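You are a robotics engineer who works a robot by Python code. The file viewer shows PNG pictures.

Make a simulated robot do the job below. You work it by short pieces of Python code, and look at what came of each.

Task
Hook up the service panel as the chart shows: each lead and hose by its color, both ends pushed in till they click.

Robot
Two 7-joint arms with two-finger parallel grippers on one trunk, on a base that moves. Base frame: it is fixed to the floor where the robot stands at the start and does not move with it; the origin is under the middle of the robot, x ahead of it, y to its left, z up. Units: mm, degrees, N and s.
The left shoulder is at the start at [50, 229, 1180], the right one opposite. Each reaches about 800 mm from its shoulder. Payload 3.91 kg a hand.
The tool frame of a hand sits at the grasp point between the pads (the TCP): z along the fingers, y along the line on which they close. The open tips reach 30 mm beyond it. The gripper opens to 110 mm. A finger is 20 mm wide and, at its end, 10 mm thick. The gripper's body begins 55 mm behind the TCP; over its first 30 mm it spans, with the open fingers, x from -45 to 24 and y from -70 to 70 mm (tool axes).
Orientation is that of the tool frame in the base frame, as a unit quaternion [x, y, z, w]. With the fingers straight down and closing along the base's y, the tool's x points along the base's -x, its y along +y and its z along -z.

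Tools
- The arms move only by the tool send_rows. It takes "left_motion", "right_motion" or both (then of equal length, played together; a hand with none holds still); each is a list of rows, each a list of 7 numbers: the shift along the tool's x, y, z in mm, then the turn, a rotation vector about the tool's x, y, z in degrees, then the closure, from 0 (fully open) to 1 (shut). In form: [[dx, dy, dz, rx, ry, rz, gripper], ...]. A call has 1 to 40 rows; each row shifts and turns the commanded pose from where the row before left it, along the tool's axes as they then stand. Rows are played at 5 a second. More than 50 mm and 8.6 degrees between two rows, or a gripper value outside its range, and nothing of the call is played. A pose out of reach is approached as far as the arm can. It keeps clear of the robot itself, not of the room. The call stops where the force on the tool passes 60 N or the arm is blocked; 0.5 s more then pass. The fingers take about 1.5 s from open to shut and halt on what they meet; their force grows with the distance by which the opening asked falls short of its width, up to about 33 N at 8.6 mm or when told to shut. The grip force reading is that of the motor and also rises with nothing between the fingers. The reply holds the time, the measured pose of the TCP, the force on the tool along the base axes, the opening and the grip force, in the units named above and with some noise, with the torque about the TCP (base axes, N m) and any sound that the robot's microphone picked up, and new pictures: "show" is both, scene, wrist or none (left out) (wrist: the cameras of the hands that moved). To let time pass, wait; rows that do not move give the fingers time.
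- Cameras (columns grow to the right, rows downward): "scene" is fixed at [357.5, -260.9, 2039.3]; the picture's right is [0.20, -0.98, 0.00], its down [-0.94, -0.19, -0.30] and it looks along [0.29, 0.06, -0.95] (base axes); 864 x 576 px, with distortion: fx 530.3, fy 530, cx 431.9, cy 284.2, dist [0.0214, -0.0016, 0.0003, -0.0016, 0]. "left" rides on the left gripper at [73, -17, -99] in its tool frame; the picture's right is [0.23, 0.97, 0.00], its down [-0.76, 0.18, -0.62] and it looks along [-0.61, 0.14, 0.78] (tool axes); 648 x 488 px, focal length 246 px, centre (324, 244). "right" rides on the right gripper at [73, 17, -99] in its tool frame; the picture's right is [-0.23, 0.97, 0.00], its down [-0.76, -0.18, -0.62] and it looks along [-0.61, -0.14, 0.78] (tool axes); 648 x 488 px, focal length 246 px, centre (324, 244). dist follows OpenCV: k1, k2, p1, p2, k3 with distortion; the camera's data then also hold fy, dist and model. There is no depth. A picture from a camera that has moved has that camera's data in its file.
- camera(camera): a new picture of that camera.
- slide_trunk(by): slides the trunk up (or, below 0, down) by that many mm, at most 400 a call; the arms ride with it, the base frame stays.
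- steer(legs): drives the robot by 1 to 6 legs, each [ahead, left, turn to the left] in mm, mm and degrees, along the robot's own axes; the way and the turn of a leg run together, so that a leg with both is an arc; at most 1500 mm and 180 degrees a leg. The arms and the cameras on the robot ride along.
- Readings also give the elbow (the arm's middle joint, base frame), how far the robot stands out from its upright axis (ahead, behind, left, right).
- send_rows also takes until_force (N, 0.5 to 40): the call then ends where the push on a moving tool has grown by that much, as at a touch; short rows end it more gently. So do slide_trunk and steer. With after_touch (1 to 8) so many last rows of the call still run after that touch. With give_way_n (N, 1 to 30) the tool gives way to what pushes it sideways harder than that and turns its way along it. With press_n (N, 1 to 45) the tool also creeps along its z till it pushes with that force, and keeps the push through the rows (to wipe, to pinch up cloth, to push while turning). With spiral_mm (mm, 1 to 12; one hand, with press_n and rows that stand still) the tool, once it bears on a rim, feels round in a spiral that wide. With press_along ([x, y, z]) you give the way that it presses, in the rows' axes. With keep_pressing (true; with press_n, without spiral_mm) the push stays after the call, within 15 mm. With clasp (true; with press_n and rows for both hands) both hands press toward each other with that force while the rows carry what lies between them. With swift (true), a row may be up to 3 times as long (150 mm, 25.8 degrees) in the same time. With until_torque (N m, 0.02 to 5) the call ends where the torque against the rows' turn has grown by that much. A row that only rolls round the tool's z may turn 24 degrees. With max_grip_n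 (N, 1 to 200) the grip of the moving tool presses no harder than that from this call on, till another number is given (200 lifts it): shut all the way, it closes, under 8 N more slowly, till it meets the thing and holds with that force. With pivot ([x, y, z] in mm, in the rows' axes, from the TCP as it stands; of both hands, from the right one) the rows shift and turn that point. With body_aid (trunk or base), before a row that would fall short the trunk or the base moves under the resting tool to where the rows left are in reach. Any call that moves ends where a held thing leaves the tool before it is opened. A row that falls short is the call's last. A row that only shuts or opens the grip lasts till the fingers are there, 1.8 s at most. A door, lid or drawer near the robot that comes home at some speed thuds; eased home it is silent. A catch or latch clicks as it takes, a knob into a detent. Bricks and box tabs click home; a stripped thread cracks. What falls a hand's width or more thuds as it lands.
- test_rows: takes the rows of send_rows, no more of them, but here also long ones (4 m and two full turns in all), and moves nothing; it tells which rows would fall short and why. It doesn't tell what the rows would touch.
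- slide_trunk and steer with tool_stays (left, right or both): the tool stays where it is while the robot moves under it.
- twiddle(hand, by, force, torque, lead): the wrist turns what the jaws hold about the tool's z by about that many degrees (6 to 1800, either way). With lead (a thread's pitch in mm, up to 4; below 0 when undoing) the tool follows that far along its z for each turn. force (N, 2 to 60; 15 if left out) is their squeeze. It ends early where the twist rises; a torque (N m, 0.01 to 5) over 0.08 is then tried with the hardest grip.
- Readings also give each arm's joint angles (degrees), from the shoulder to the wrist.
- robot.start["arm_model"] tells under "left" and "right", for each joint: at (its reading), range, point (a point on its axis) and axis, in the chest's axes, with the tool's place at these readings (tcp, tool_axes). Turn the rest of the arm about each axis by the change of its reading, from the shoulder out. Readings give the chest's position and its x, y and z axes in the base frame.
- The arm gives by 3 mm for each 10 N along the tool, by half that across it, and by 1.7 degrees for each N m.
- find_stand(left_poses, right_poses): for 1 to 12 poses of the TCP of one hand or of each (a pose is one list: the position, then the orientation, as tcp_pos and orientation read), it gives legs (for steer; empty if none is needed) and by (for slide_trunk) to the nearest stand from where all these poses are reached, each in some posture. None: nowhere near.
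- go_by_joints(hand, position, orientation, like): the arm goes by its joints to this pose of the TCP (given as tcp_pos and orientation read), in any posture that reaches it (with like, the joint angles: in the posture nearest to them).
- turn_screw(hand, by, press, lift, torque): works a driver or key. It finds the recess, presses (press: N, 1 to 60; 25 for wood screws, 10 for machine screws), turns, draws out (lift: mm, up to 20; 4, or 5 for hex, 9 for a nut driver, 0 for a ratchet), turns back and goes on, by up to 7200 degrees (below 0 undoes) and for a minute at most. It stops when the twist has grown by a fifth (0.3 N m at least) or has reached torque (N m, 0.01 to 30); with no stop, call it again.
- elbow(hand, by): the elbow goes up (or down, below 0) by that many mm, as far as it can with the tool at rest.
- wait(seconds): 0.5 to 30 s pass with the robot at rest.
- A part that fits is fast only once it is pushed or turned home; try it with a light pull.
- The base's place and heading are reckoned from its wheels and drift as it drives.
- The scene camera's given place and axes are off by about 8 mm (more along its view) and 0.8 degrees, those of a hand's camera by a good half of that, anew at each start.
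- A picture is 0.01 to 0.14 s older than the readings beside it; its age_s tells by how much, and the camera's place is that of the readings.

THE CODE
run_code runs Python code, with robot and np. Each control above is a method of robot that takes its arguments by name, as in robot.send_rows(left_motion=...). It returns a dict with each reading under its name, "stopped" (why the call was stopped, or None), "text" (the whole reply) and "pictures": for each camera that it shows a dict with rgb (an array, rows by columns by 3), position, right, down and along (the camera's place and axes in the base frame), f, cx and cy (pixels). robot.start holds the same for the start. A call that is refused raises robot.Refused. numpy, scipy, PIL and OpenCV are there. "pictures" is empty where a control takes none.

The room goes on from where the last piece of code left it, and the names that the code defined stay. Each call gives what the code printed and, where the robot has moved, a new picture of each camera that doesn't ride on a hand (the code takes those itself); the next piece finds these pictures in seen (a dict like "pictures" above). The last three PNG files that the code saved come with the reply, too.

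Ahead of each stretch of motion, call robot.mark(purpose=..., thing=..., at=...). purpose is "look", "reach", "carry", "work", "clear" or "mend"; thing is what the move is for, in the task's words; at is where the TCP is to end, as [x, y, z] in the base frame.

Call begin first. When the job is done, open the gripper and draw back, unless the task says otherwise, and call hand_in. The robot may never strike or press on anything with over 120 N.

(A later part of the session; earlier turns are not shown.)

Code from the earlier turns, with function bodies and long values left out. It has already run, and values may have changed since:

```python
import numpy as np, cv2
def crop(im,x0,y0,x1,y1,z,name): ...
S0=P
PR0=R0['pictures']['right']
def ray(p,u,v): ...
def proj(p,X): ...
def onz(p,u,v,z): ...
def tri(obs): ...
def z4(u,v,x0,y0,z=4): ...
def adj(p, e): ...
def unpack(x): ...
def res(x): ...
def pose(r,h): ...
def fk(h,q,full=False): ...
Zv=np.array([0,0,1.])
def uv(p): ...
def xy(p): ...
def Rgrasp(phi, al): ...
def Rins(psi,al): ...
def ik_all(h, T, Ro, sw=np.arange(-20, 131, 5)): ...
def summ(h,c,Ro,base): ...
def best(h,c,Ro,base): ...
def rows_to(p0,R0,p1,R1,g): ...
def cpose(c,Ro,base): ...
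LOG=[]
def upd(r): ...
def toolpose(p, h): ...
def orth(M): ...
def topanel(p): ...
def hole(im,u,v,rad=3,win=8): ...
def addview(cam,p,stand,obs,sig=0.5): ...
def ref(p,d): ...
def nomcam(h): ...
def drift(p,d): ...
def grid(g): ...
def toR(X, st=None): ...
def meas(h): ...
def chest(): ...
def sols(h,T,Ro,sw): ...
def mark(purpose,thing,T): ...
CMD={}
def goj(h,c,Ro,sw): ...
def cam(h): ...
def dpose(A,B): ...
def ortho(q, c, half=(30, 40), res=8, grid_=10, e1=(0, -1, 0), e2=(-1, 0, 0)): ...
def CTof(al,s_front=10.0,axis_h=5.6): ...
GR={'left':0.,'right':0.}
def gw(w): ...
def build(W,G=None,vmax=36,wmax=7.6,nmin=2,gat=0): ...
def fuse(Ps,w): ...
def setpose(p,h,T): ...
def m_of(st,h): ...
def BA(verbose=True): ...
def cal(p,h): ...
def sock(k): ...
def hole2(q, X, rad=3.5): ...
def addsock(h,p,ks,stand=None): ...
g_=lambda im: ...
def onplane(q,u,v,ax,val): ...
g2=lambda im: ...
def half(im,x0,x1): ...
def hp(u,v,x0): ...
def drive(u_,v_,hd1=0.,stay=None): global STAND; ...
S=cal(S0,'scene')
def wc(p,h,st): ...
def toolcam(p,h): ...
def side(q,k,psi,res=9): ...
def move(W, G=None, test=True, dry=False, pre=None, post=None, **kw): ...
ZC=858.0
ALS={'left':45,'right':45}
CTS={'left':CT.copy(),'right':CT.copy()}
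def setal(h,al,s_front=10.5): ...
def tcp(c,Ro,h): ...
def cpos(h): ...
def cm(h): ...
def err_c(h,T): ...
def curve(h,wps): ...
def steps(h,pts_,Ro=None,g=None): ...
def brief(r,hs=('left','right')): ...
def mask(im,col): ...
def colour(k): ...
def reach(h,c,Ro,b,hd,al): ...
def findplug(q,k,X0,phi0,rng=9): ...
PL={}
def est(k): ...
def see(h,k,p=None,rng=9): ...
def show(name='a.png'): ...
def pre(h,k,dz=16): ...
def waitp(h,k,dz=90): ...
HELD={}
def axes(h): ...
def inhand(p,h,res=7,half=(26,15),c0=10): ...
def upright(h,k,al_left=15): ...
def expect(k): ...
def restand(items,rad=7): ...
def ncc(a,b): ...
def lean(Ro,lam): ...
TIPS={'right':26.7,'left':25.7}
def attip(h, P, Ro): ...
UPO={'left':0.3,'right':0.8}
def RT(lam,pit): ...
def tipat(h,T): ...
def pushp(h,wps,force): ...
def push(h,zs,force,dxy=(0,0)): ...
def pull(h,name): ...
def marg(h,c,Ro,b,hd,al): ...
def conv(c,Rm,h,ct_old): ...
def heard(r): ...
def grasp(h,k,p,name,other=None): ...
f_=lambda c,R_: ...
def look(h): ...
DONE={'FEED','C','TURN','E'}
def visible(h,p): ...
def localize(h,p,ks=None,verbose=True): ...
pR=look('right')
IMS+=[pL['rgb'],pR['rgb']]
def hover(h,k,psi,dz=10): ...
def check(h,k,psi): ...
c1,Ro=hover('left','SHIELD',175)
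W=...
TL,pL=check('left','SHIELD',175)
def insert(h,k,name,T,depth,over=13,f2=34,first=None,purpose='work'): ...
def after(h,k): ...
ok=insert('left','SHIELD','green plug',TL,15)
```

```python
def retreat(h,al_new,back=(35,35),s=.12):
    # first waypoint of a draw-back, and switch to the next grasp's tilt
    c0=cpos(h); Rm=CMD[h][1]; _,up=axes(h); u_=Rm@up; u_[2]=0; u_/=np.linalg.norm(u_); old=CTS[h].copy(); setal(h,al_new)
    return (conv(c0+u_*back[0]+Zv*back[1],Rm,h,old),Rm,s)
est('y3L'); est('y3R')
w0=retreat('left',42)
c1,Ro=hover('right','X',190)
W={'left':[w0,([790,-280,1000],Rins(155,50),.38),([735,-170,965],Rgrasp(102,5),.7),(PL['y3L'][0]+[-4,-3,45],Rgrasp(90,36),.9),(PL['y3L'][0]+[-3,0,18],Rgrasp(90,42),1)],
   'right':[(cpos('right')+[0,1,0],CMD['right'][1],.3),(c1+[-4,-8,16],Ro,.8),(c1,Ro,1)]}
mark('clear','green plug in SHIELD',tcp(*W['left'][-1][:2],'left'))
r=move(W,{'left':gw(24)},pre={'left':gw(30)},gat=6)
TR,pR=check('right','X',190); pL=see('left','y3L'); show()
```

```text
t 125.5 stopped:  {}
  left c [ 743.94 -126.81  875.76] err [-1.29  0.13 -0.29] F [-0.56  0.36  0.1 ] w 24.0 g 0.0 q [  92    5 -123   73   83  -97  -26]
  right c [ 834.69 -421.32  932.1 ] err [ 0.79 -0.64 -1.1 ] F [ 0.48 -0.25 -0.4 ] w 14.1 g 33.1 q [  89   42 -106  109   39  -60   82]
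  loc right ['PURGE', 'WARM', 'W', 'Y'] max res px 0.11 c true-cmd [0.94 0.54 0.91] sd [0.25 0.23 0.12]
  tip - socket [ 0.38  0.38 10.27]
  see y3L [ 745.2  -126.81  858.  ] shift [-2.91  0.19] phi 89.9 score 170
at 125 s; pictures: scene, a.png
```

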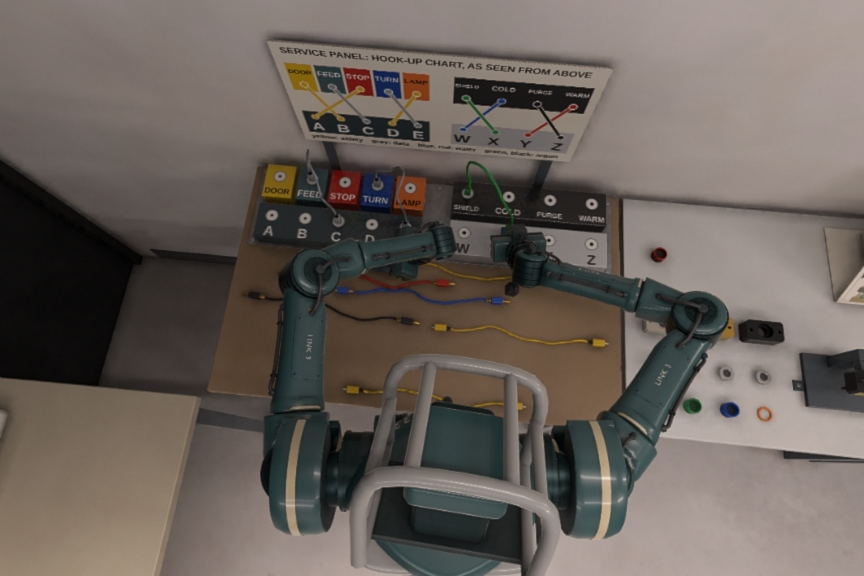

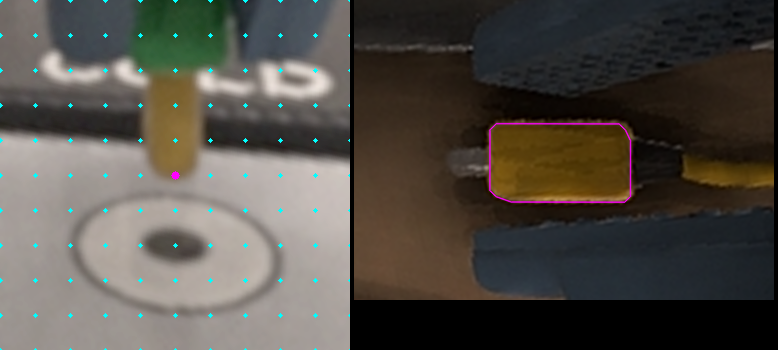

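```python
ok=insert('right','X','green plug',TR,16); print(ok)
after('right','X'); show()
```

```text
push right t 127.8 cmd [ 833.06 -421.23  921.78] meas [ 834.74 -422.09  923.58] F [-0.89 -0.81  4.  ] Tq [ 0.02 -0.03  0.01] heard None stopped in row 9 (right hand): the force on the tool changed
  depth -1.8
  ON THE RIM?
False
at 128 s; pictures: scene, a.png
```

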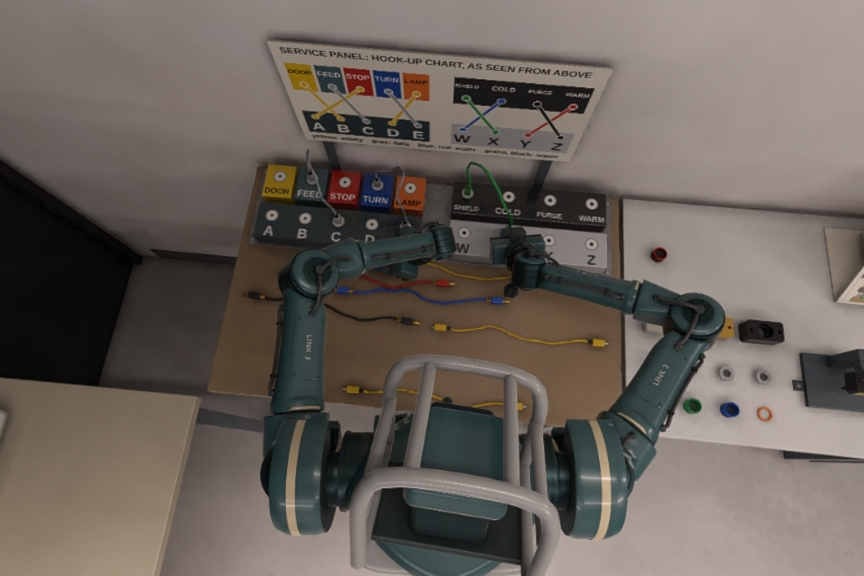

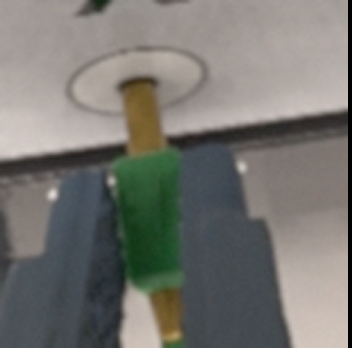

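```python
pR=look('right'); TR,qR=localize('right',pR); print('tip - socket',tipat('right',TR)-sock('X'),UPO)
IMS+=[g_(ortho(qR,sock('X'),half=(16,16),res=12,grid_=2)),g_(side(qR,'X',190,res=9)),g_(inhand(HELD['right'],'right')),g_(inhand(pR,'right'))]; show()
```

```text
loc right ['PURGE', 'WARM', 'W', 'Y'] max res px 0.13 c true-cmd [ 0.54  1.32 -0.36] sd [0.25 0.23 0.11]
tip - socket [1.54 0.11 0.22] {'left': np.float64(0.3062137060722989), 'right': np.float64(0.18735587818605381)}
at 128 s; pictures: a.png
```

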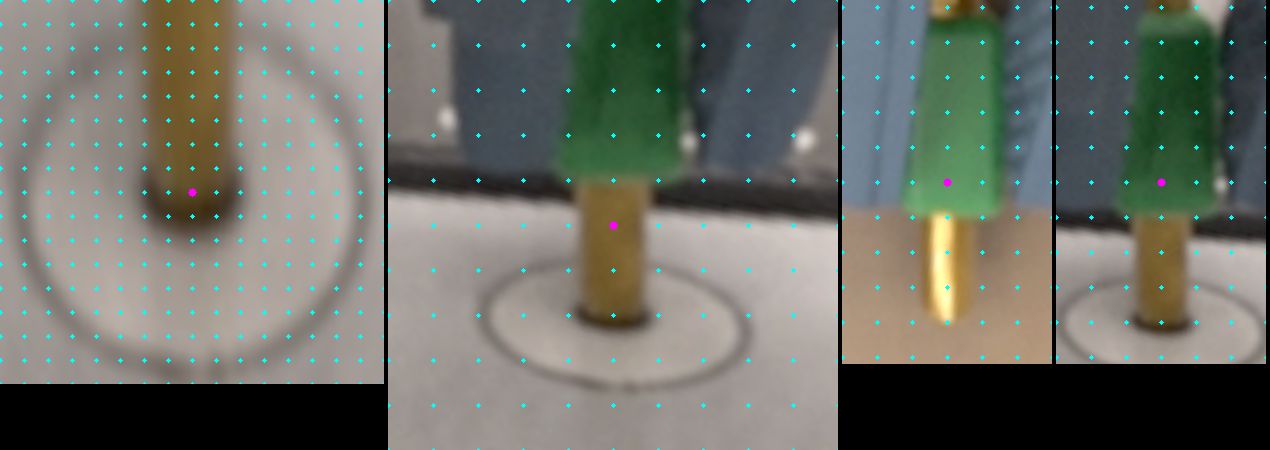

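```python
def press(h,n=24,sp=3,rows=3):
    t_,_=axes(h); z0=cm(h)[2]
    r=upd(robot.send_rows(**{h+'_motion':[[0.]*6+[1.0]]*rows},press_n=n,press_along=[float(a) for a in t_],spiral_mm=sp))
    F=uv(r[h+'_ft_force']); print('  press',h,'t',r['t'],'sank %.1f'%(z0-cm(h)[2]),'meas',cm(h),'F',F,'heard',r.get('heard'),r['stopped'],{k:v for k,v in r.items() if not k.startswith(('left_','right_','left joints','right joints','chest','trunk','robot','stands','stop')) and k not in('t','text','pictures','heard')})
    return r,F
d=sock('X')-tipat('right',TR)+[-.2,0,0]
mark('mend','green plug into X',CMD['right'][0]+[d[0],d[1],-16])
c0=cpos('right'); r,F=pushp('right',[(c0+[d[0]*.5,d[1]*.5,3],CMD['right'][1]),(c0+[d[0],d[1],2.5],CMD['right'][1])],None)
r,F=press('right')
after('right','X'); show()
```

```text
push right t 128.3 cmd [ 832.92 -421.99  926.32] meas [ 833.01 -421.81  925.1 ] F [ 0.63  0.23 -1.2 ] Tq [-0.01  0.03 -0.03] heard None 
  press right t 131.8 sank 17.1 meas [ 831.64 -421.82  908.02] F [-3.46 -2.24  2.5 ] heard snap stopped in row 3 (right hand): it sank and bears again, or is held from two sides; the commanded pose is now the measured one {'the right tool went since the first touch': [-1.5, -0.3, -11.3]}
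at 132 s; pictures: scene, a.png
```

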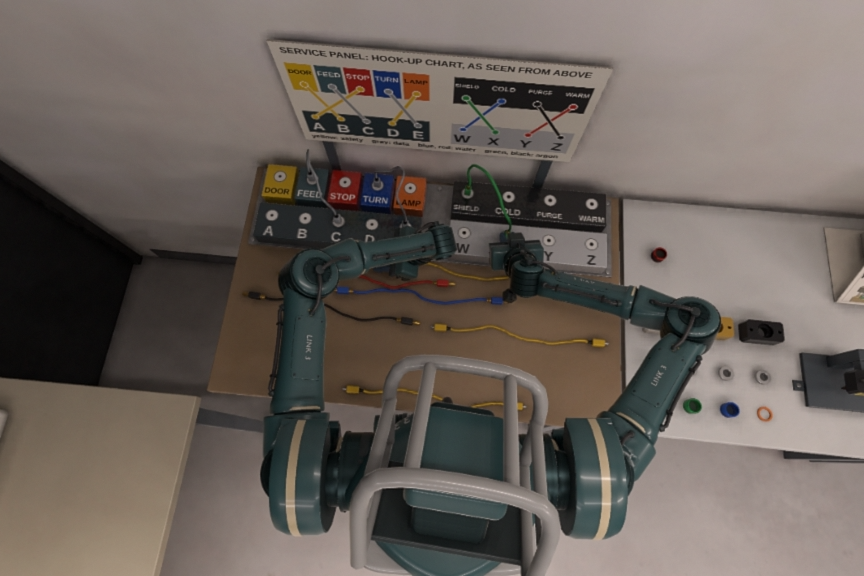

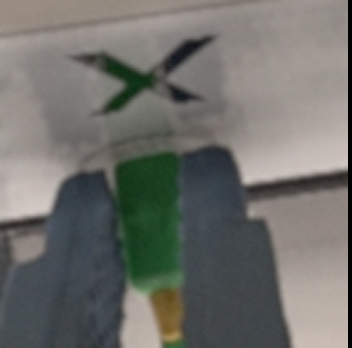

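```python
CMD['right']=meas('right')
ok=pull('right','green plug in X'); 
if ok: DONE.add('X')
def seated(h,k):
    c=CMD[h]; p=look(h); CMD[h]=c
    try:
        T,q=localize(h,p); d=tipat(h,T)-sock(k); t_,up=axes(h)
        print('  seated: tip-socket',d,'-> up error %.2f, y error %.2f'%(d@(T[1]@up),d@T[1][:,1]),'UPO',round(UPO[h],2))
    except Exception as e: print('  no fix',e)
    IMS.append(cv2.resize(g_(p['rgb'])[140:260,265:385],None,fx=2.9,fy=2.9,interpolation=cv2.INTER_CUBIC))
seated('right','X'); IMS.clear()
for r_ in LOG[-14:]:
    if 'left_tcp_pos' in r_: print(r_['t'],r_.get('heard'),uv(r_['right_tcp_pos']),uv(r_['right_ft_force']))
```

```text
push right t 132.9 cmd [ 831.64 -421.82  911.02] meas [ 831.73 -421.9   907.98] F [-2.89  0.21 -3.1 ] Tq [-0.04  0.19 -0.02] heard None 
  pull: moved -0.0, force -3.1 -> holds
  loc right ['W', 'Y'] max res px 0.01 c true-cmd [ 0.23  0.88 -3.39] sd [0.46 0.33 0.12]
  seated: tip-socket [ -0.85  -0.2  -15.59] -> up error 1.52, y error 0.01 UPO 0.19
98.2 None [ 573.44 -360.34  879.  ] [-0.86 -0.51  0.3 ]
102.6 None [ 573.33 -360.43  915.2 ] [ 0.55 -0.46  0.1 ]
104.2 None [ 573.33 -360.43  915.  ] [-0.51 -0.95 -0.4 ]
108.3 None [ 717.37 -329.9  1002.  ] [ 0.19 -0.12 -0.3 ]
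110.4 None [ 683.67 -520.68 1002.4 ] [ 0.56 -0.36 -0.6 ]
113.4 None [ 813.62 -500.4   983.4 ] [ 0.08 -0.21  0.  ]
115.6 None [ 812.05 -500.93  985.  ] [ 0.34 -0.54 -0.4 ]
116.9 snap [ 811.2  -500.44  985.  ] [-0.43  0.65 -0.7 ]
118.2 None [ 813.61 -501.4   984.7 ] [ 0.24  0.38 -0.8 ]
125.5 None [ 813.76 -424.97  950.4 ] [ 0.48 -0.25 -0.4 ]
127.8 None [ 813.58 -425.76  941.6 ] [-0.89 -0.81  4.  ]
128.3 None [ 812.1  -425.49  943.4 ] [ 0.63  0.23 -1.2 ]
131.8 snap [ 809.88 -425.56  925.3 ] [-3.46 -2.24  2.5 ]
132.9 None [ 810.08 -425.58  925.4 ] [-2.89  0.21 -3.1 ]
at 133 s; pictures: scene
```

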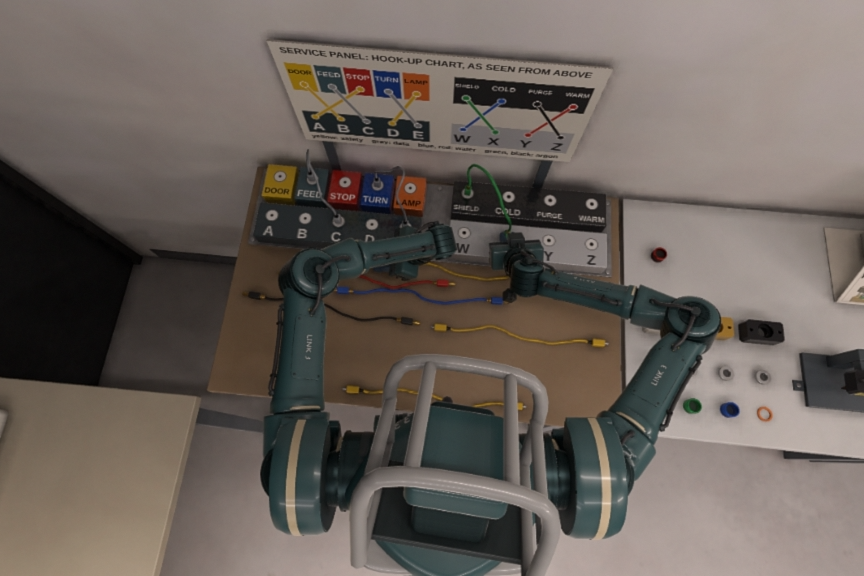

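```python
def grasp(h,k,p,name,other=None,off=0.):
    e=err_c(h,p['T']); X,ph=PL[k]; Ro=Rgrasp(ph,ALS[h]); c0=cpos(h); c1=X-e+[off,0,0]
    mark('reach',name,tcp(X,Ro,h))
    P_=[np.r_[c0[:2]+(c1-c0)[:2]*a,c0[2]+(c1-c0)[2]*b] for a,b in((.7,.3),(1,.7),(1,.93),(1,1),(1,1))]
    rows,Ps=steps(h,P_,Ro,[GR[h]]*3+[max(GR[h],gw(24)),1.0]); kw={h+'_motion':rows}
    if other:
        o='left' if h=='right' else 'right'; kw[o+'_motion']=[[0.]*6+[other]]*5; GR[o]=other
    r=upd(robot.send_rows(**kw)); CMD[h]=Ps[-1]; GR[h]=1.0; brief(r,[h])
    p=look(h); HELD[h]=p; IMS.append(g_(inhand(p,h)))
    zg=cpos(h)[2]; UPO[h]=ZC-0.5-zg; print('  grasp z %.2f M %.2f UPO %.2f'%(zg,cm(h)[2],UPO[h]))
    if not 12.5<r[h+'_width']<15.5: raise Exception('grip width')
pL=see('left','y3L',rng=3); IMS.clear()
grasp('left','y3L',pL,'yellow lead, left plug',other=gw(30),off=-1.5)
CMD['right']=meas('right'); w0=retreat('right',42,back=(32,28),s=.15)
PL['y3R']=(PL['y3R'][0]+[-1.5,0,0],-90.)
up_=upright('left','y3L',14); up_=(up_[0]+[-12,0,0],up_[1])
W={'right':[w0,([742,-468,975],Rins(235,75),.5),(PL['y3R'][0]+[-5,3,50],Rgrasp(-91,33),.88),(PL['y3R'][0]+[-2,0,18],Rgrasp(-90,42),1)],
   'left':[(cpos('left')*.5+.5*up_[0]+[0,0,2],Rgrasp(90,29),.2),(*up_,.42),(*up_,1)]}
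mark('reach','yellow lead, right plug',tcp(PL['y3R'][0],Rgrasp(-90,42),'right'))
r=move(W,{'right':gw(24)},gat=5)
pR=see('right','y3R'); show()
```

```text
see y3L [ 745.6  -126.99  858.  ] shift [ 0.41 -0.18] phi 89.6 score 177
t 134.4 stopped:  {}
  left c [ 747.11 -127.07  857.23] err [ 2.83 -0.1  -0.79] F [ 0.2  -0.02 -0.1 ] w 14.0 g 32.9 q [  90    4 -124   71   81  -96  -26]
  grasp z 857.32 M 857.23 UPO 0.18
t 139.2 stopped:  {}
  right c [ 745.18 -487.23  876.65] err [0.96 2.33 0.71] F [-0.25 -0.48  0.  ] w 23.6 g 0.1 q [  94   14 -123   82   86  -98  -18]
  left c [ 733.07 -140.68  882.78] err [-0.46  0.24  0.56] F [0.71 0.02 0.1 ] w 13.9 g 32.7 q [  94   24 -111   88   87  -83  -30]
  see y3R [ 747.66 -493.72  858.  ] shift [ 1.55 -4.07] phi -87.9 score 206
at 139 s; pictures: scene, a.png
```

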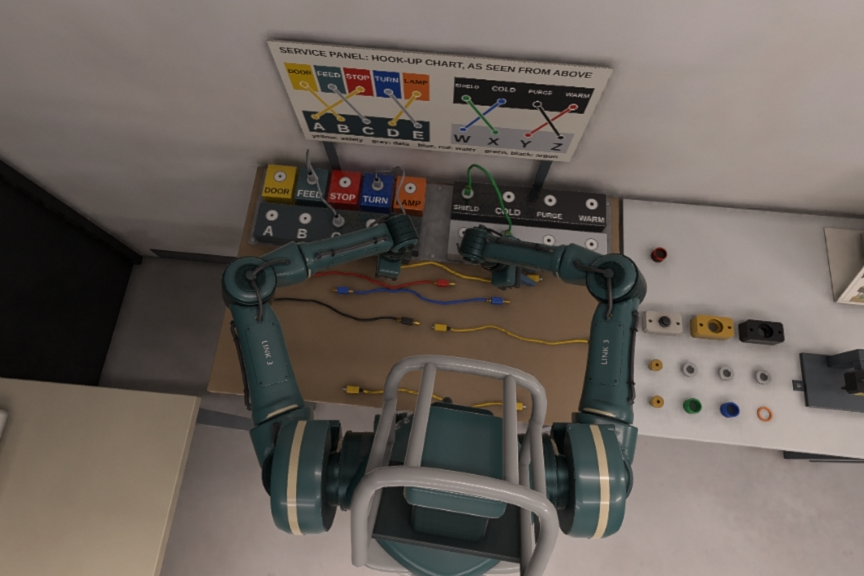

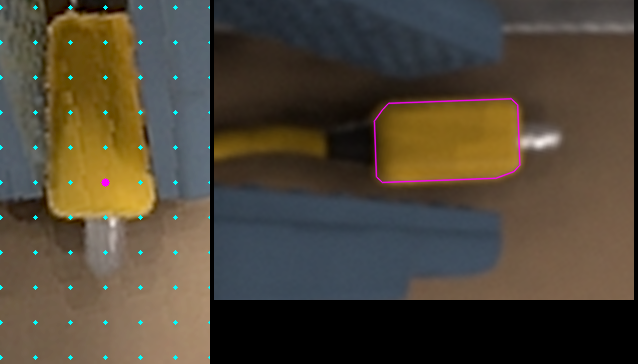

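```python
grasp('right','y3R',pR,'yellow lead, right plug',off=-1.5)
TIPS.update(left=22.5,right=22.5)
W={'left':[([725,-152,935],Rgrasp(100,-5),.35),([715,-200,1000],Rins(150,42),1)],
   'right':[([735,-478,930],Rgrasp(-93,15),.35),([725,-430,1000],Rins(215,42),1)]}
mark('carry','yellow lead to STOP and A',tcp(sock('STOP')+[0,0,35],Rins(219,42),'right'))
r=move(W)
r=drive(272,-150,9)
pL=look('left'); pR=look('right'); print(visible('left',pL),visible('right',pR))
restand([('left',pL,visible('left',pL)),('right',pR,visible('right',pR))])
IMS+=[pL['rgb'],pR['rgb']]; show()
S3=cam('scene'); crop(g_(S3['rgb']),250,130,540,260,4,'b.png')
```

```text
t 140.8 stopped:  {}
  right c [ 746.18 -494.59  857.51] err [-0.25 -0.76 -0.59] F [ 0.3  -0.03  0.4 ] w 14.1 g 33.2 q [  92   14 -126   82   83  -96  -18]
  grasp z 857.05 M 857.51 UPO 0.45
t 145.0 stopped:  {}
  left c [ 715.14 -199.29 1000.11] err [0.13 0.73 0.09] F [-0.51 -0.05 -0.2 ] w 13.9 g 33.8 q [ 85  54 -94 131  44 -54  58]
  right c [ 723.76 -430.28 1001.27] err [-1.22 -0.27  1.29] F [ 0.42 -0.75 -1.  ] w 14.0 g 32.6 q [  92   65 -102  135   44  -49   58]
chest [ 270.25 -147.55 1187.4 ] 9.107884068156007 None 147.2
left [  3.22 207.8    0.59  -0.15   0.02   4.32] [ 85.  53. -94. 131.  44. -54.  58.]
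right [ 21.58 209.59   0.59   0.03   0.2    4.03] [  92.   65. -102.  135.   44.  -49.   58.]
['A', 'B', 'D'] ['D', 'W']
  drift [ 1.33 -2.18  0.27] n 5 rms px 0.03
at 147 s; pictures: scene, a.png, b.png
```

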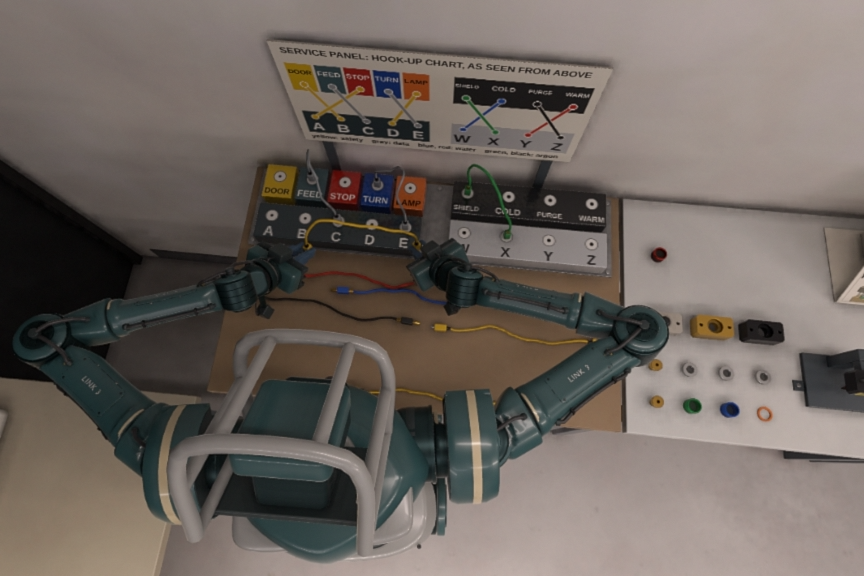

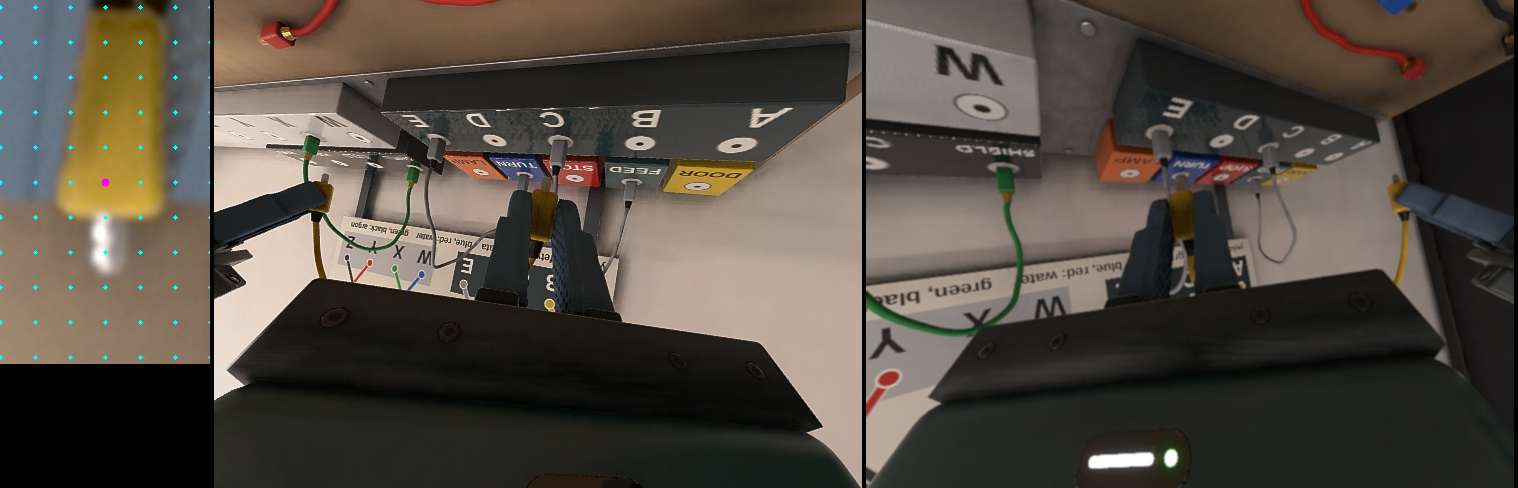

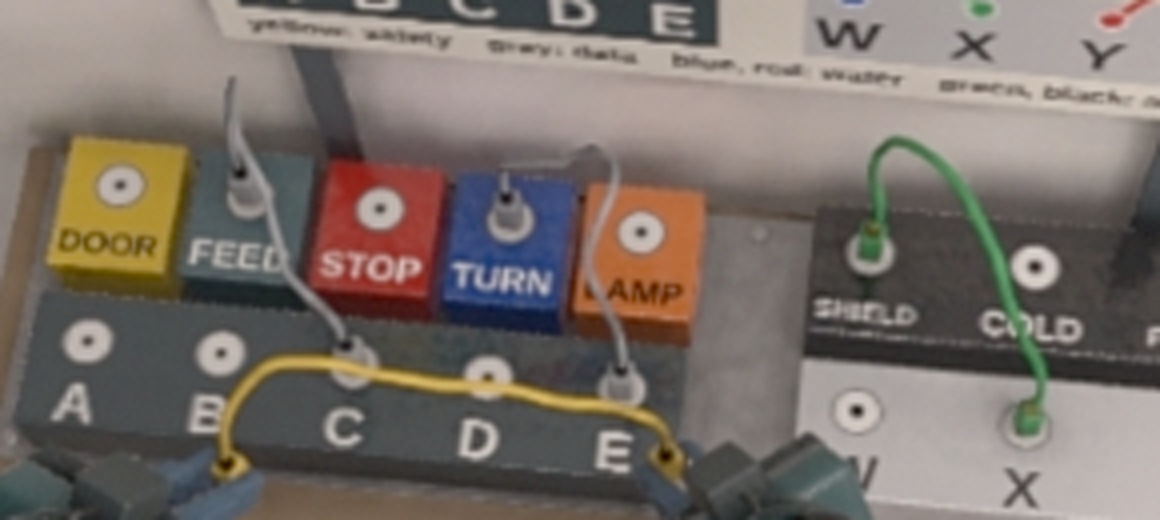

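```python
c1,Ro=hover('right','STOP',217)
W={'right':[([805,-128,1025],Ro,.3),([915,-40,1022],Ro,.62),(c1+[-2,-1,35],Ro,.88),(c1,Ro,1)],
   'left':[([770,80,1025],Rins(165,42),.3),([825,135,1020],Rins(175,42),.62),([833,138,985],Rins(175,42),1)]}
mark('carry','yellow plug to STOP',tcp(c1,Ro,'right'))
r=move(W,vmax=30)
TR,pR=check('right','STOP',217); IMS.append(pR['rgb']); show()
```

```text
t 151.6 stopped:  {}
  right c [938.9  -20.42 927.52] err [-0.07 -0.48  0.32] F [ 0.   0.  -0.3] w 14.0 g 33.0 q [  84   14 -101   69   53  -37   49]
  left c [832.22 138.27 984.72] err [-0.72  0.29 -0.21] F [0.19 0.78 0.4 ] w 13.9 g 33.1 q [ 85  53 -92 107  47 -51  56]
  loc right ['DOOR'] max res px 0.00 c true-cmd [ 0.23 -0.18 -0.09] sd [0.67 0.57 0.89]
  tip - socket [ 0.05 -0.04 10.07]
at 152 s; pictures: scene, a.png
```

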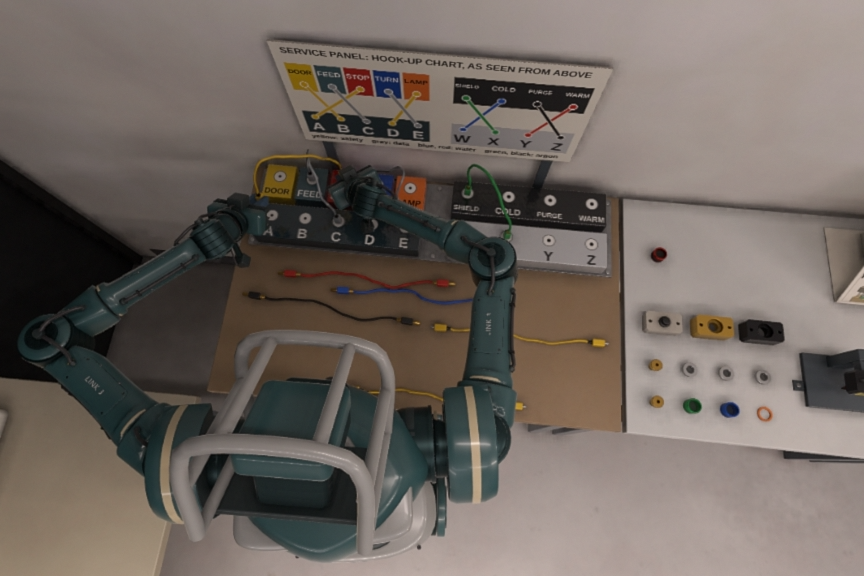

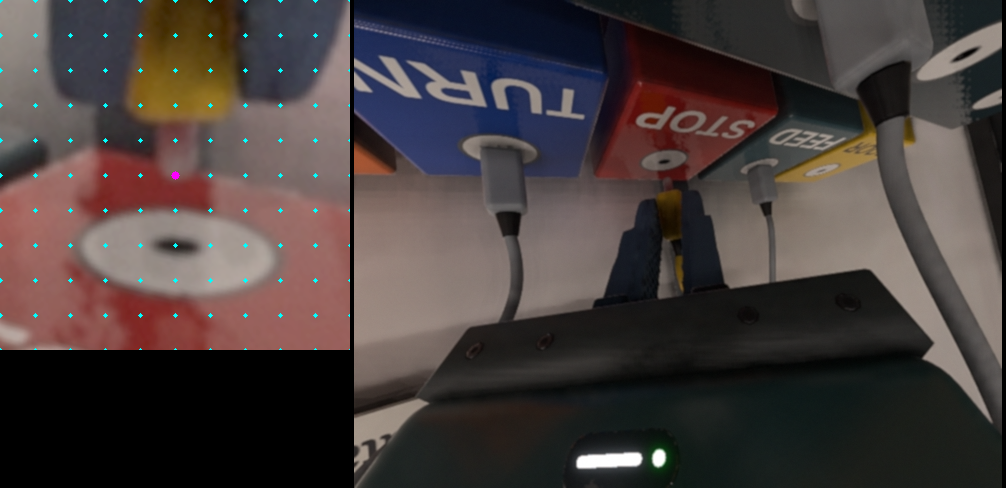

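```python
def check(h,k,psi,extra=()):
    p=look(h); ks=list(dict.fromkeys([k]+list(extra)+visible(h,p))); T,q=localize(h,p,ks); print('  tip - socket',tipat(h,T)-sock(k)); IMS.append(g_(side(q,k,psi,res=7))); return T,p
def insert(h,k,name,T,depth,over=13,f2=34):
    S_=sock(k); d=S_-tipat(h,T); zc=cpos(h)[2]; ztouch=zc+d[2]; zhome=ztouch-depth
    mark('work',name+' into '+k,CMD[h][0]+d-[0,0,depth])
    z1=max(ztouch+3,zc-3.5); ze=ztouch-5.0
    r,F=push(h,list(np.linspace(z1,ze+.5,int(np.ceil((z1-ze)/3.0))+1))+[ze],None,d[:2])
    lag=(cm(h)[2]+toolpose(topanel(cam(h)),h)[0][2]+(CMD[h][1]@CTS[h])[2])/2-ze; print('  entry: lag %.1f force %.1f'%(lag,F[2]))
    if heard(r): pass
    elif lag>3.2 and F[2]>5:
        print('  on the rim: feeling'); r,F=press(h); CMD[h]=meas(h)
        if not heard(r): print('  NO CLICK YET'); return False
    else:
        z=cpos(h)[2]; r,F=push(h,list(np.linspace(z,zhome-over,int(np.ceil((z-zhome+over)/2.8))+1)[1:]),f2); print('  depth %.1f'%(ztouch-cm(h)[2]))
        if not heard(r): print('  NO CLICK YET'); return False
    ok=pull(h,name+' in '+k)
    if ok: DONE.add(k)
    return ok
TR,qR=localize('right',pR,['STOP','B','DOOR']); print(tipat('right',TR)-sock('STOP'))
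ok=insert('right','STOP','yellow plug',TR,9); print(ok)
seated('right','STOP'); show()
```

```text
loc right ['STOP', 'B', 'DOOR'] max res px 0.03 c true-cmd [ 0.61  0.21 -0.15] sd [0.22 0.17 0.12]
[ 0.43  0.35 10.02]
  push right t 153.1 cmd [938.14 -20.14 912.22] meas [938.4  -18.99 914.63] F [0.58 0.74 4.  ] Tq [ 0.08 -0.07  0.  ] heard None 
  entry: lag 1.9 force 4.0
  push right t 154.8 cmd [938.14 -20.14 895.22] meas [937.96 -20.47 908.13] F [-2.43 -2.95 16.2 ] Tq [ 0.12 -0.15 -0.01] heard snap 
  depth 9.1
  push right t 156.1 cmd [938.14 -20.14 911.13] meas [938.54 -19.97 908.24] F [ 0.37  1.57 -8.6 ] Tq [-0.06  0.14  0.01] heard None 
  pull: moved 0.1, force -8.6 -> holds
True
  no fix operands could not be broadcast together with shapes (1,0) (3,)
at 156 s; pictures: scene, a.png
```

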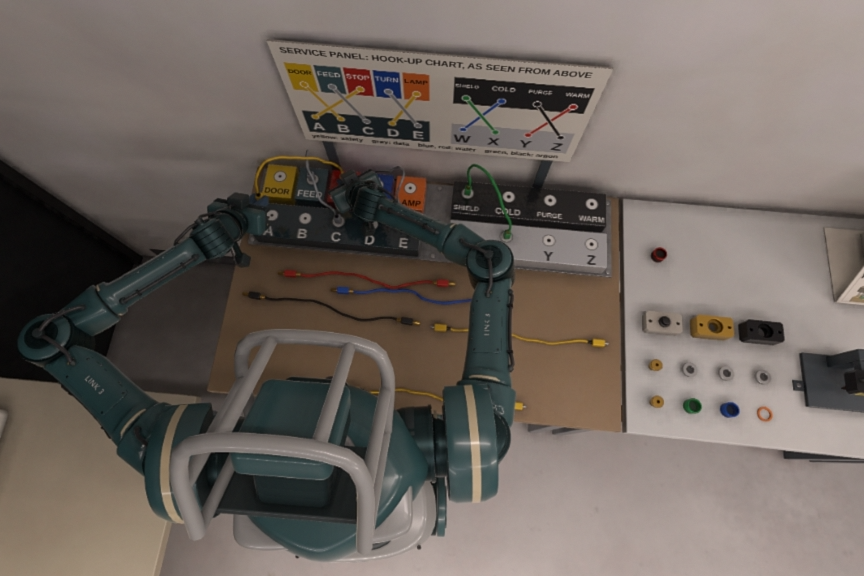

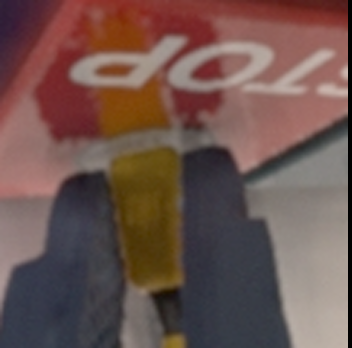

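```python
def pull(h,name):
    z0=cm(h)[2]; zc=cpos(h)[2]; mark('work','light pull on the '+name,CMD[h][0]+[0,0,2])
    z1=z0+2.6; n=max(3,int(np.ceil((z1-zc)/4))); zs=list(zc+(z1-zc)*np.sin(np.linspace(0,np.pi/2,n+1)[1:]))+[z1,z1]
    r,F=push(h,zs,None); ok=F[2]<-1.8 and cm(h)[2]-z0<1.6
    print('  pull: moved %.1f, force %.1f ->'%(cm(h)[2]-z0,F[2]),'holds' if ok else 'NOT SURE'); return ok
est('bkL'); est('bkR'); Rm=CMD['right'][1]
w0=retreat('right',47,back=(30,38),s=.12)
c1,Ro=hover('left','A',175)
W={'right':[w0,([845,-92,1015],Rins(217,47),.32),([760,-155,1020],Rins(225,55),.48),([650,-200,965],Rgrasp(-97,18),.77),(pre('right','bkR',48)[0],Rgrasp(-90,41),.92),(*pre('right','bkR'),1)],
   'left':[(cpos('left')+[0,0,-1],Ro,.35),(c1+[0,0,12],Ro,.8),(c1,Ro,1)]}
mark('clear','yellow plug in STOP',tcp(*W['right'][-1][:2],'right'))
r=move(W,pre={'right':gw(30)})
TL,pL=check('left','A',175); IMS.append(pL['rgb']); show()
```

```text
t 164.4 stopped:  {}
  right c [ 616.12 -208.61  875.42] err [ 0.79 -1.45  1.43] F [-0.19  1.03 -0.1 ] w 30.0 g 0.0 q [  93    0 -123   97  101 -103   12]
  left c [832.53 140.62 927.76] err [-1.3   0.81  0.99] F [0.64 0.33 0.5 ] w 13.9 g 33.1 q [ 77  52 -93 104  38 -46  59]
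  loc left ['A', 'B'] max res px 0.03 c true-cmd [ 1.    0.76 -0.75] sd [0.34 0.32 0.28]
  tip - socket [0.06 1.44 9.6 ]
at 164 s; pictures: scene, a.png
```

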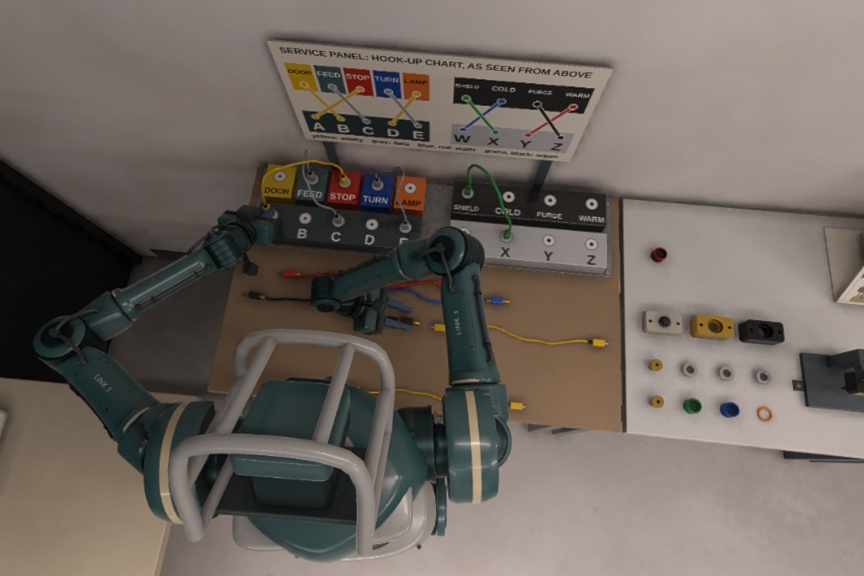

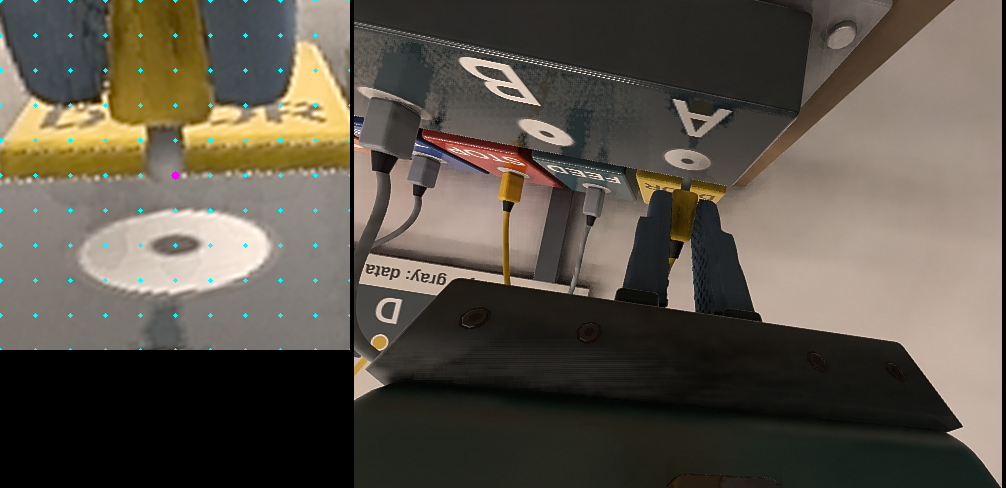

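```python
ok=insert('left','A','yellow plug',TL,9); print(ok)
seated('left','A'); pR=see('right','bkR'); show()
# how tall are the things on the white bench, where the right elbow will pass
S4=cam('scene'); crop(g_(S0['rgb']),680,210,864,470,3,'b.png')
print('fixture',tri([(S,800,353),(wc(PR0,'right',0),*z4(105,604,0,0,2))]),tri([(S,806,406),(wc(PR0,'right',0),*z4(178,650,0,0,2))]))
for z in(850,950,1050,1150): print(z,onz(S,846,385,z),onz(S,826,228,z))
```

```text
push left t 165.7 cmd [833.01 138.92 912.65] meas [832.93 139.45 915.52] F [-0.6   0.06  4.8 ] Tq [-0.02 -0.1   0.03] heard None 
  entry: lag 2.7 force 4.8
  push left t 167.4 cmd [833.01 138.92 895.65] meas [833.43 139.52 908.7 ] F [-4.52  1.9  20.1 ] Tq [-0.01 -0.14  0.03] heard snap 
  depth 8.9
  push left t 168.7 cmd [833.01 138.92 911.3 ] meas [832.77 139.07 908.36] F [ 1.31  0.96 -4.1 ] Tq [0.02 0.03 0.04] heard None 
  pull: moved -0.3, force -4.1 -> holds
True
  loc left ['B'] max res px 0.01 c true-cmd [ 0.49  0.83 -3.19] sd [0.57 0.44 0.89]
  seated: tip-socket [-0.54  0.05 -8.79] -> up error 0.50, y error -0.02 UPO 0.18
  see bkR [ 615.7  -208.79  858.  ] shift [ 0.34 -1.62] phi -96.2 score 136
fixture (array([  583.98, -1126.81,   836.01]), [array([ 8.3, 24.8]), array([20.6, 11.3])]) (array([  551.11, -1043.05,   900.04]), [array([-16. , -21.1]), array([-23.7,  -4.5])])
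850 [  573.72 -1197.31   850.  ] [  955.58 -1201.76   850.  ]
950 [  553.15 -1122.33   950.  ] [  903.19 -1126.4    950.  ]
1050 [  532.59 -1047.34  1050.  ] [  850.81 -1051.04  1050.  ]
1150 [ 512.03 -972.35 1150.  ] [ 798.42 -975.69 1150.  ]
at 169 s; pictures: scene, a.png, b.png
```

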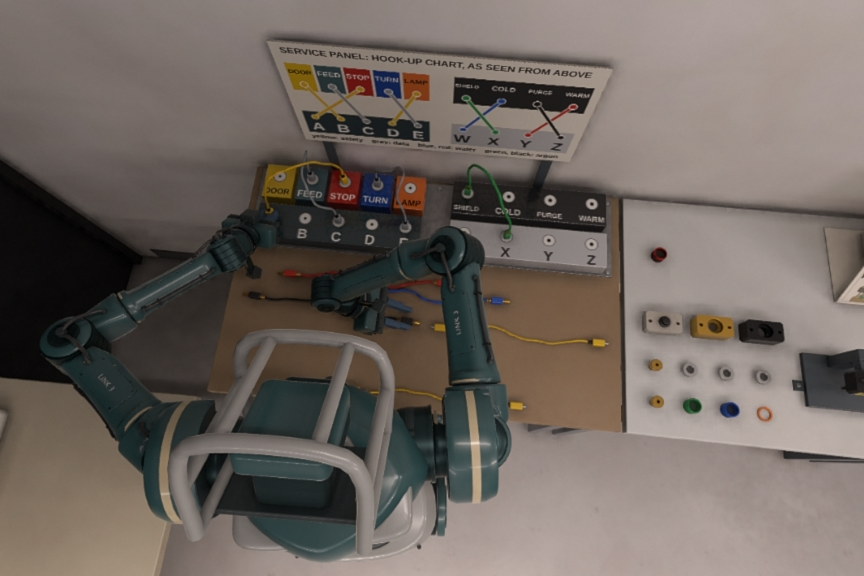

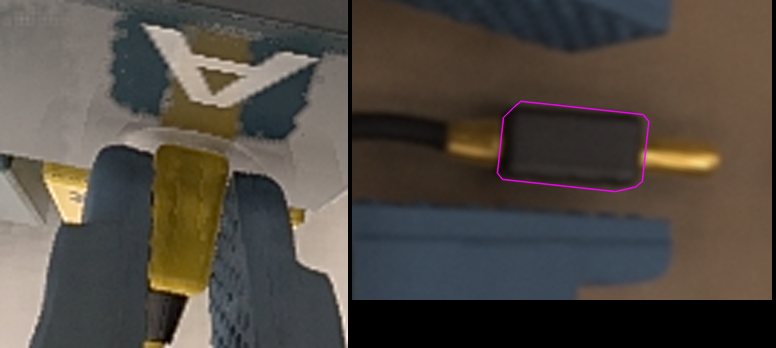

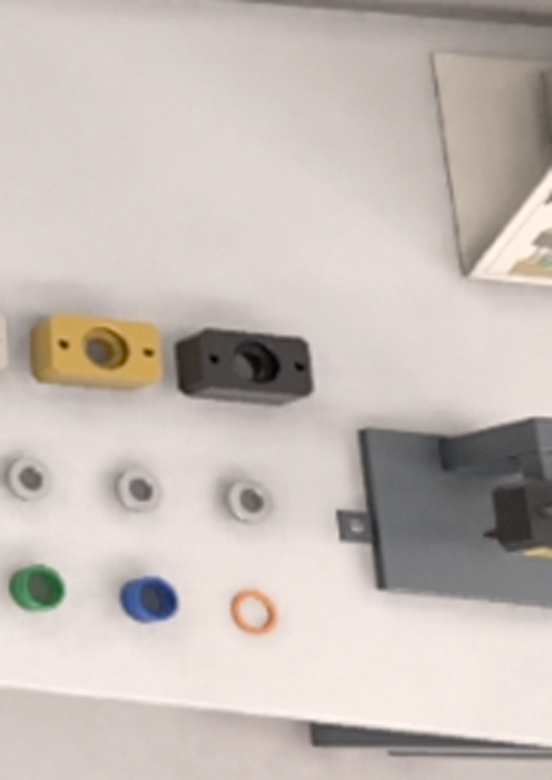

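```python
PL['bkR']=(PL['bkR'][0]+[0,-.4,0],-95.3)
grasp('right','bkR',pR,'black hose, right plug',other=gw(30))
CMD['left']=meas('left'); w0=retreat('left',47,back=(32,28),s=.15)
PL['bkL']=(PL['bkL'][0],87.)
up_=upright('right','bkR',12)
W={'left':[w0,([715,150,975],Rins(130,80),.5),(pre('left','bkL',50)[0]+[6,0,0],Rgrasp(89,37),.88),(*pre('left','bkL'),1)],
   'right':[(cpos('right')*.5+.5*up_[0]+[0,0,2],Rgrasp(-95,29),.22),(*up_,.45),(*up_,1)]}
mark('reach','black hose, left plug',tcp(PL['bkL'][0],Rgrasp(87,47),'left'))
r=move(W)
pL=see('left','bkL'); show()
```

```text
t 170.9 stopped:  {}
  right c [ 614.66 -208.83  858.88] err [-0.97  0.42  0.83] F [ 0.56 -0.36  0.2 ] w 13.9 g 33.4 q [  90    0 -123   92  102 -102   14]
  grasp z 858.33 M 858.88 UPO -0.83
t 176.1 stopped:  {}
  left c [644.7  155.2  875.71] err [ 1.7  -0.59  1.73] F [ 0.77 -0.29  0.7 ] w 29.9 g 0.1 q [  91   25 -121  107   68 -106  -16]
  right c [ 615.93 -193.45  885.1 ] err [-1.14  1.85  0.19] F [ 0.64  0.33 -0.3 ] w 13.9 g 33.1 q [  98   24 -115  118   90  -79   16]
  see bkL [641.73 157.47 858.  ] shift [-1.28  1.67] phi 86.5 score 108
at 176 s; pictures: scene, a.png
```

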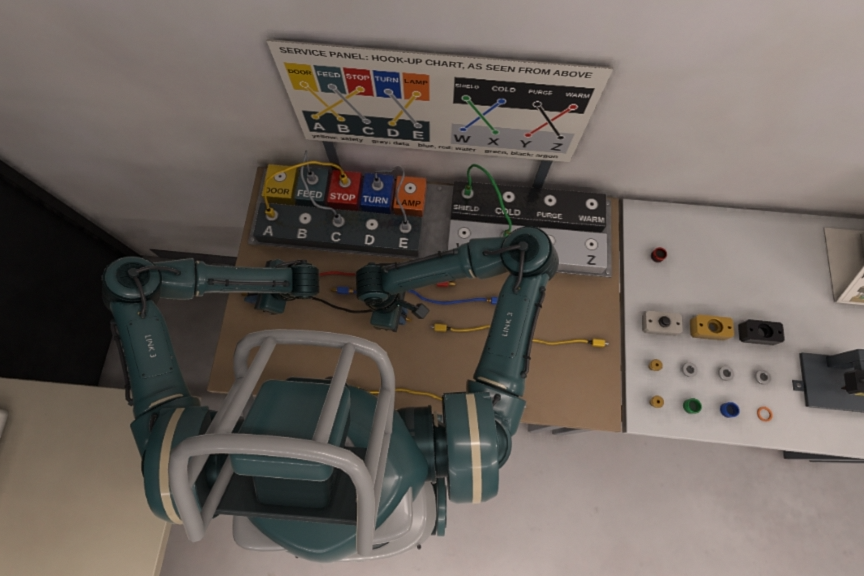

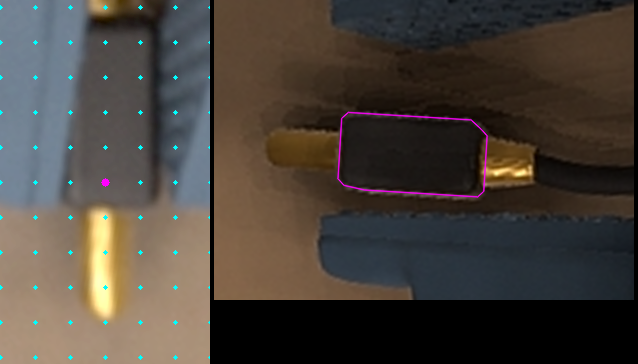

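```python
PL['bkL']=(PL['bkL'][0]+[0,-.8,0],PL['bkL'][1])
grasp('left','bkL',pL,'black hose, left plug')
TIPS.update(left=29.5,right=27.6)
W={'left':[([650,135,930],Rgrasp(93,15),.35),([716,40,990],Rins(159,47),1)],
   'right':[([645,-192,935],Rgrasp(-103,-5),.35),([748,-188,990],Rins(219,47),1)]}
mark('carry','black hose to PURGE and Z',tcp(sock('PURGE')+[0,0,40],Rins(172,47),'left'))
r=move(W)
r=drive(214,-438,-8)
pL=look('left'); pR=look('right'); print(visible('left',pL),visible('right',pR))
IMS+=[pL['rgb'],pR['rgb']]; show()
restand([('left',pL,visible('left',pL)),('right',pR,visible('right',pR))])
```

```text
t 177.7 stopped:  {}
  left c [641.15 157.24 857.15] err [-0.57  0.54 -0.87] F [ 0.26  0.57 -0.7 ] w 13.9 g 33.1 q [  89   24 -122  106   66 -104  -15]
  grasp z 857.70 M 857.15 UPO -0.20
t 182.0 stopped:  {}
  left c [715.34  39.92 991.98] err [-0.61  0.14  1.94] F [-0.04 -0.4   0.5 ] w 13.9 g 33.3 q [ 86  56 -93 130  50 -58  55]
  right c [ 747.94 -189.12  989.21] err [-0.06 -1.09 -0.76] F [ 0.09 -0.11  0.9 ] w 13.9 g 33.3 q [  94   56 -103  131   49  -55   60]
chest [ 215.12 -439.2  1182.3 ] -8.154201962736472 None 185.2
left [ -16.99 -426.59    0.74   -0.14   -0.06  -17.2 ] [ 86.  56. -93. 130.  50. -58.  56.]
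right [ -90.39 -427.02    0.14    0.23    0.03  -17.37] [  94.   56. -102.  131.   49.  -54.   60.]
['W'] []
  drift [-1.72 -1.87  0.26] n 1 rms px 0.00
at 185 s; pictures: scene, a.png
```

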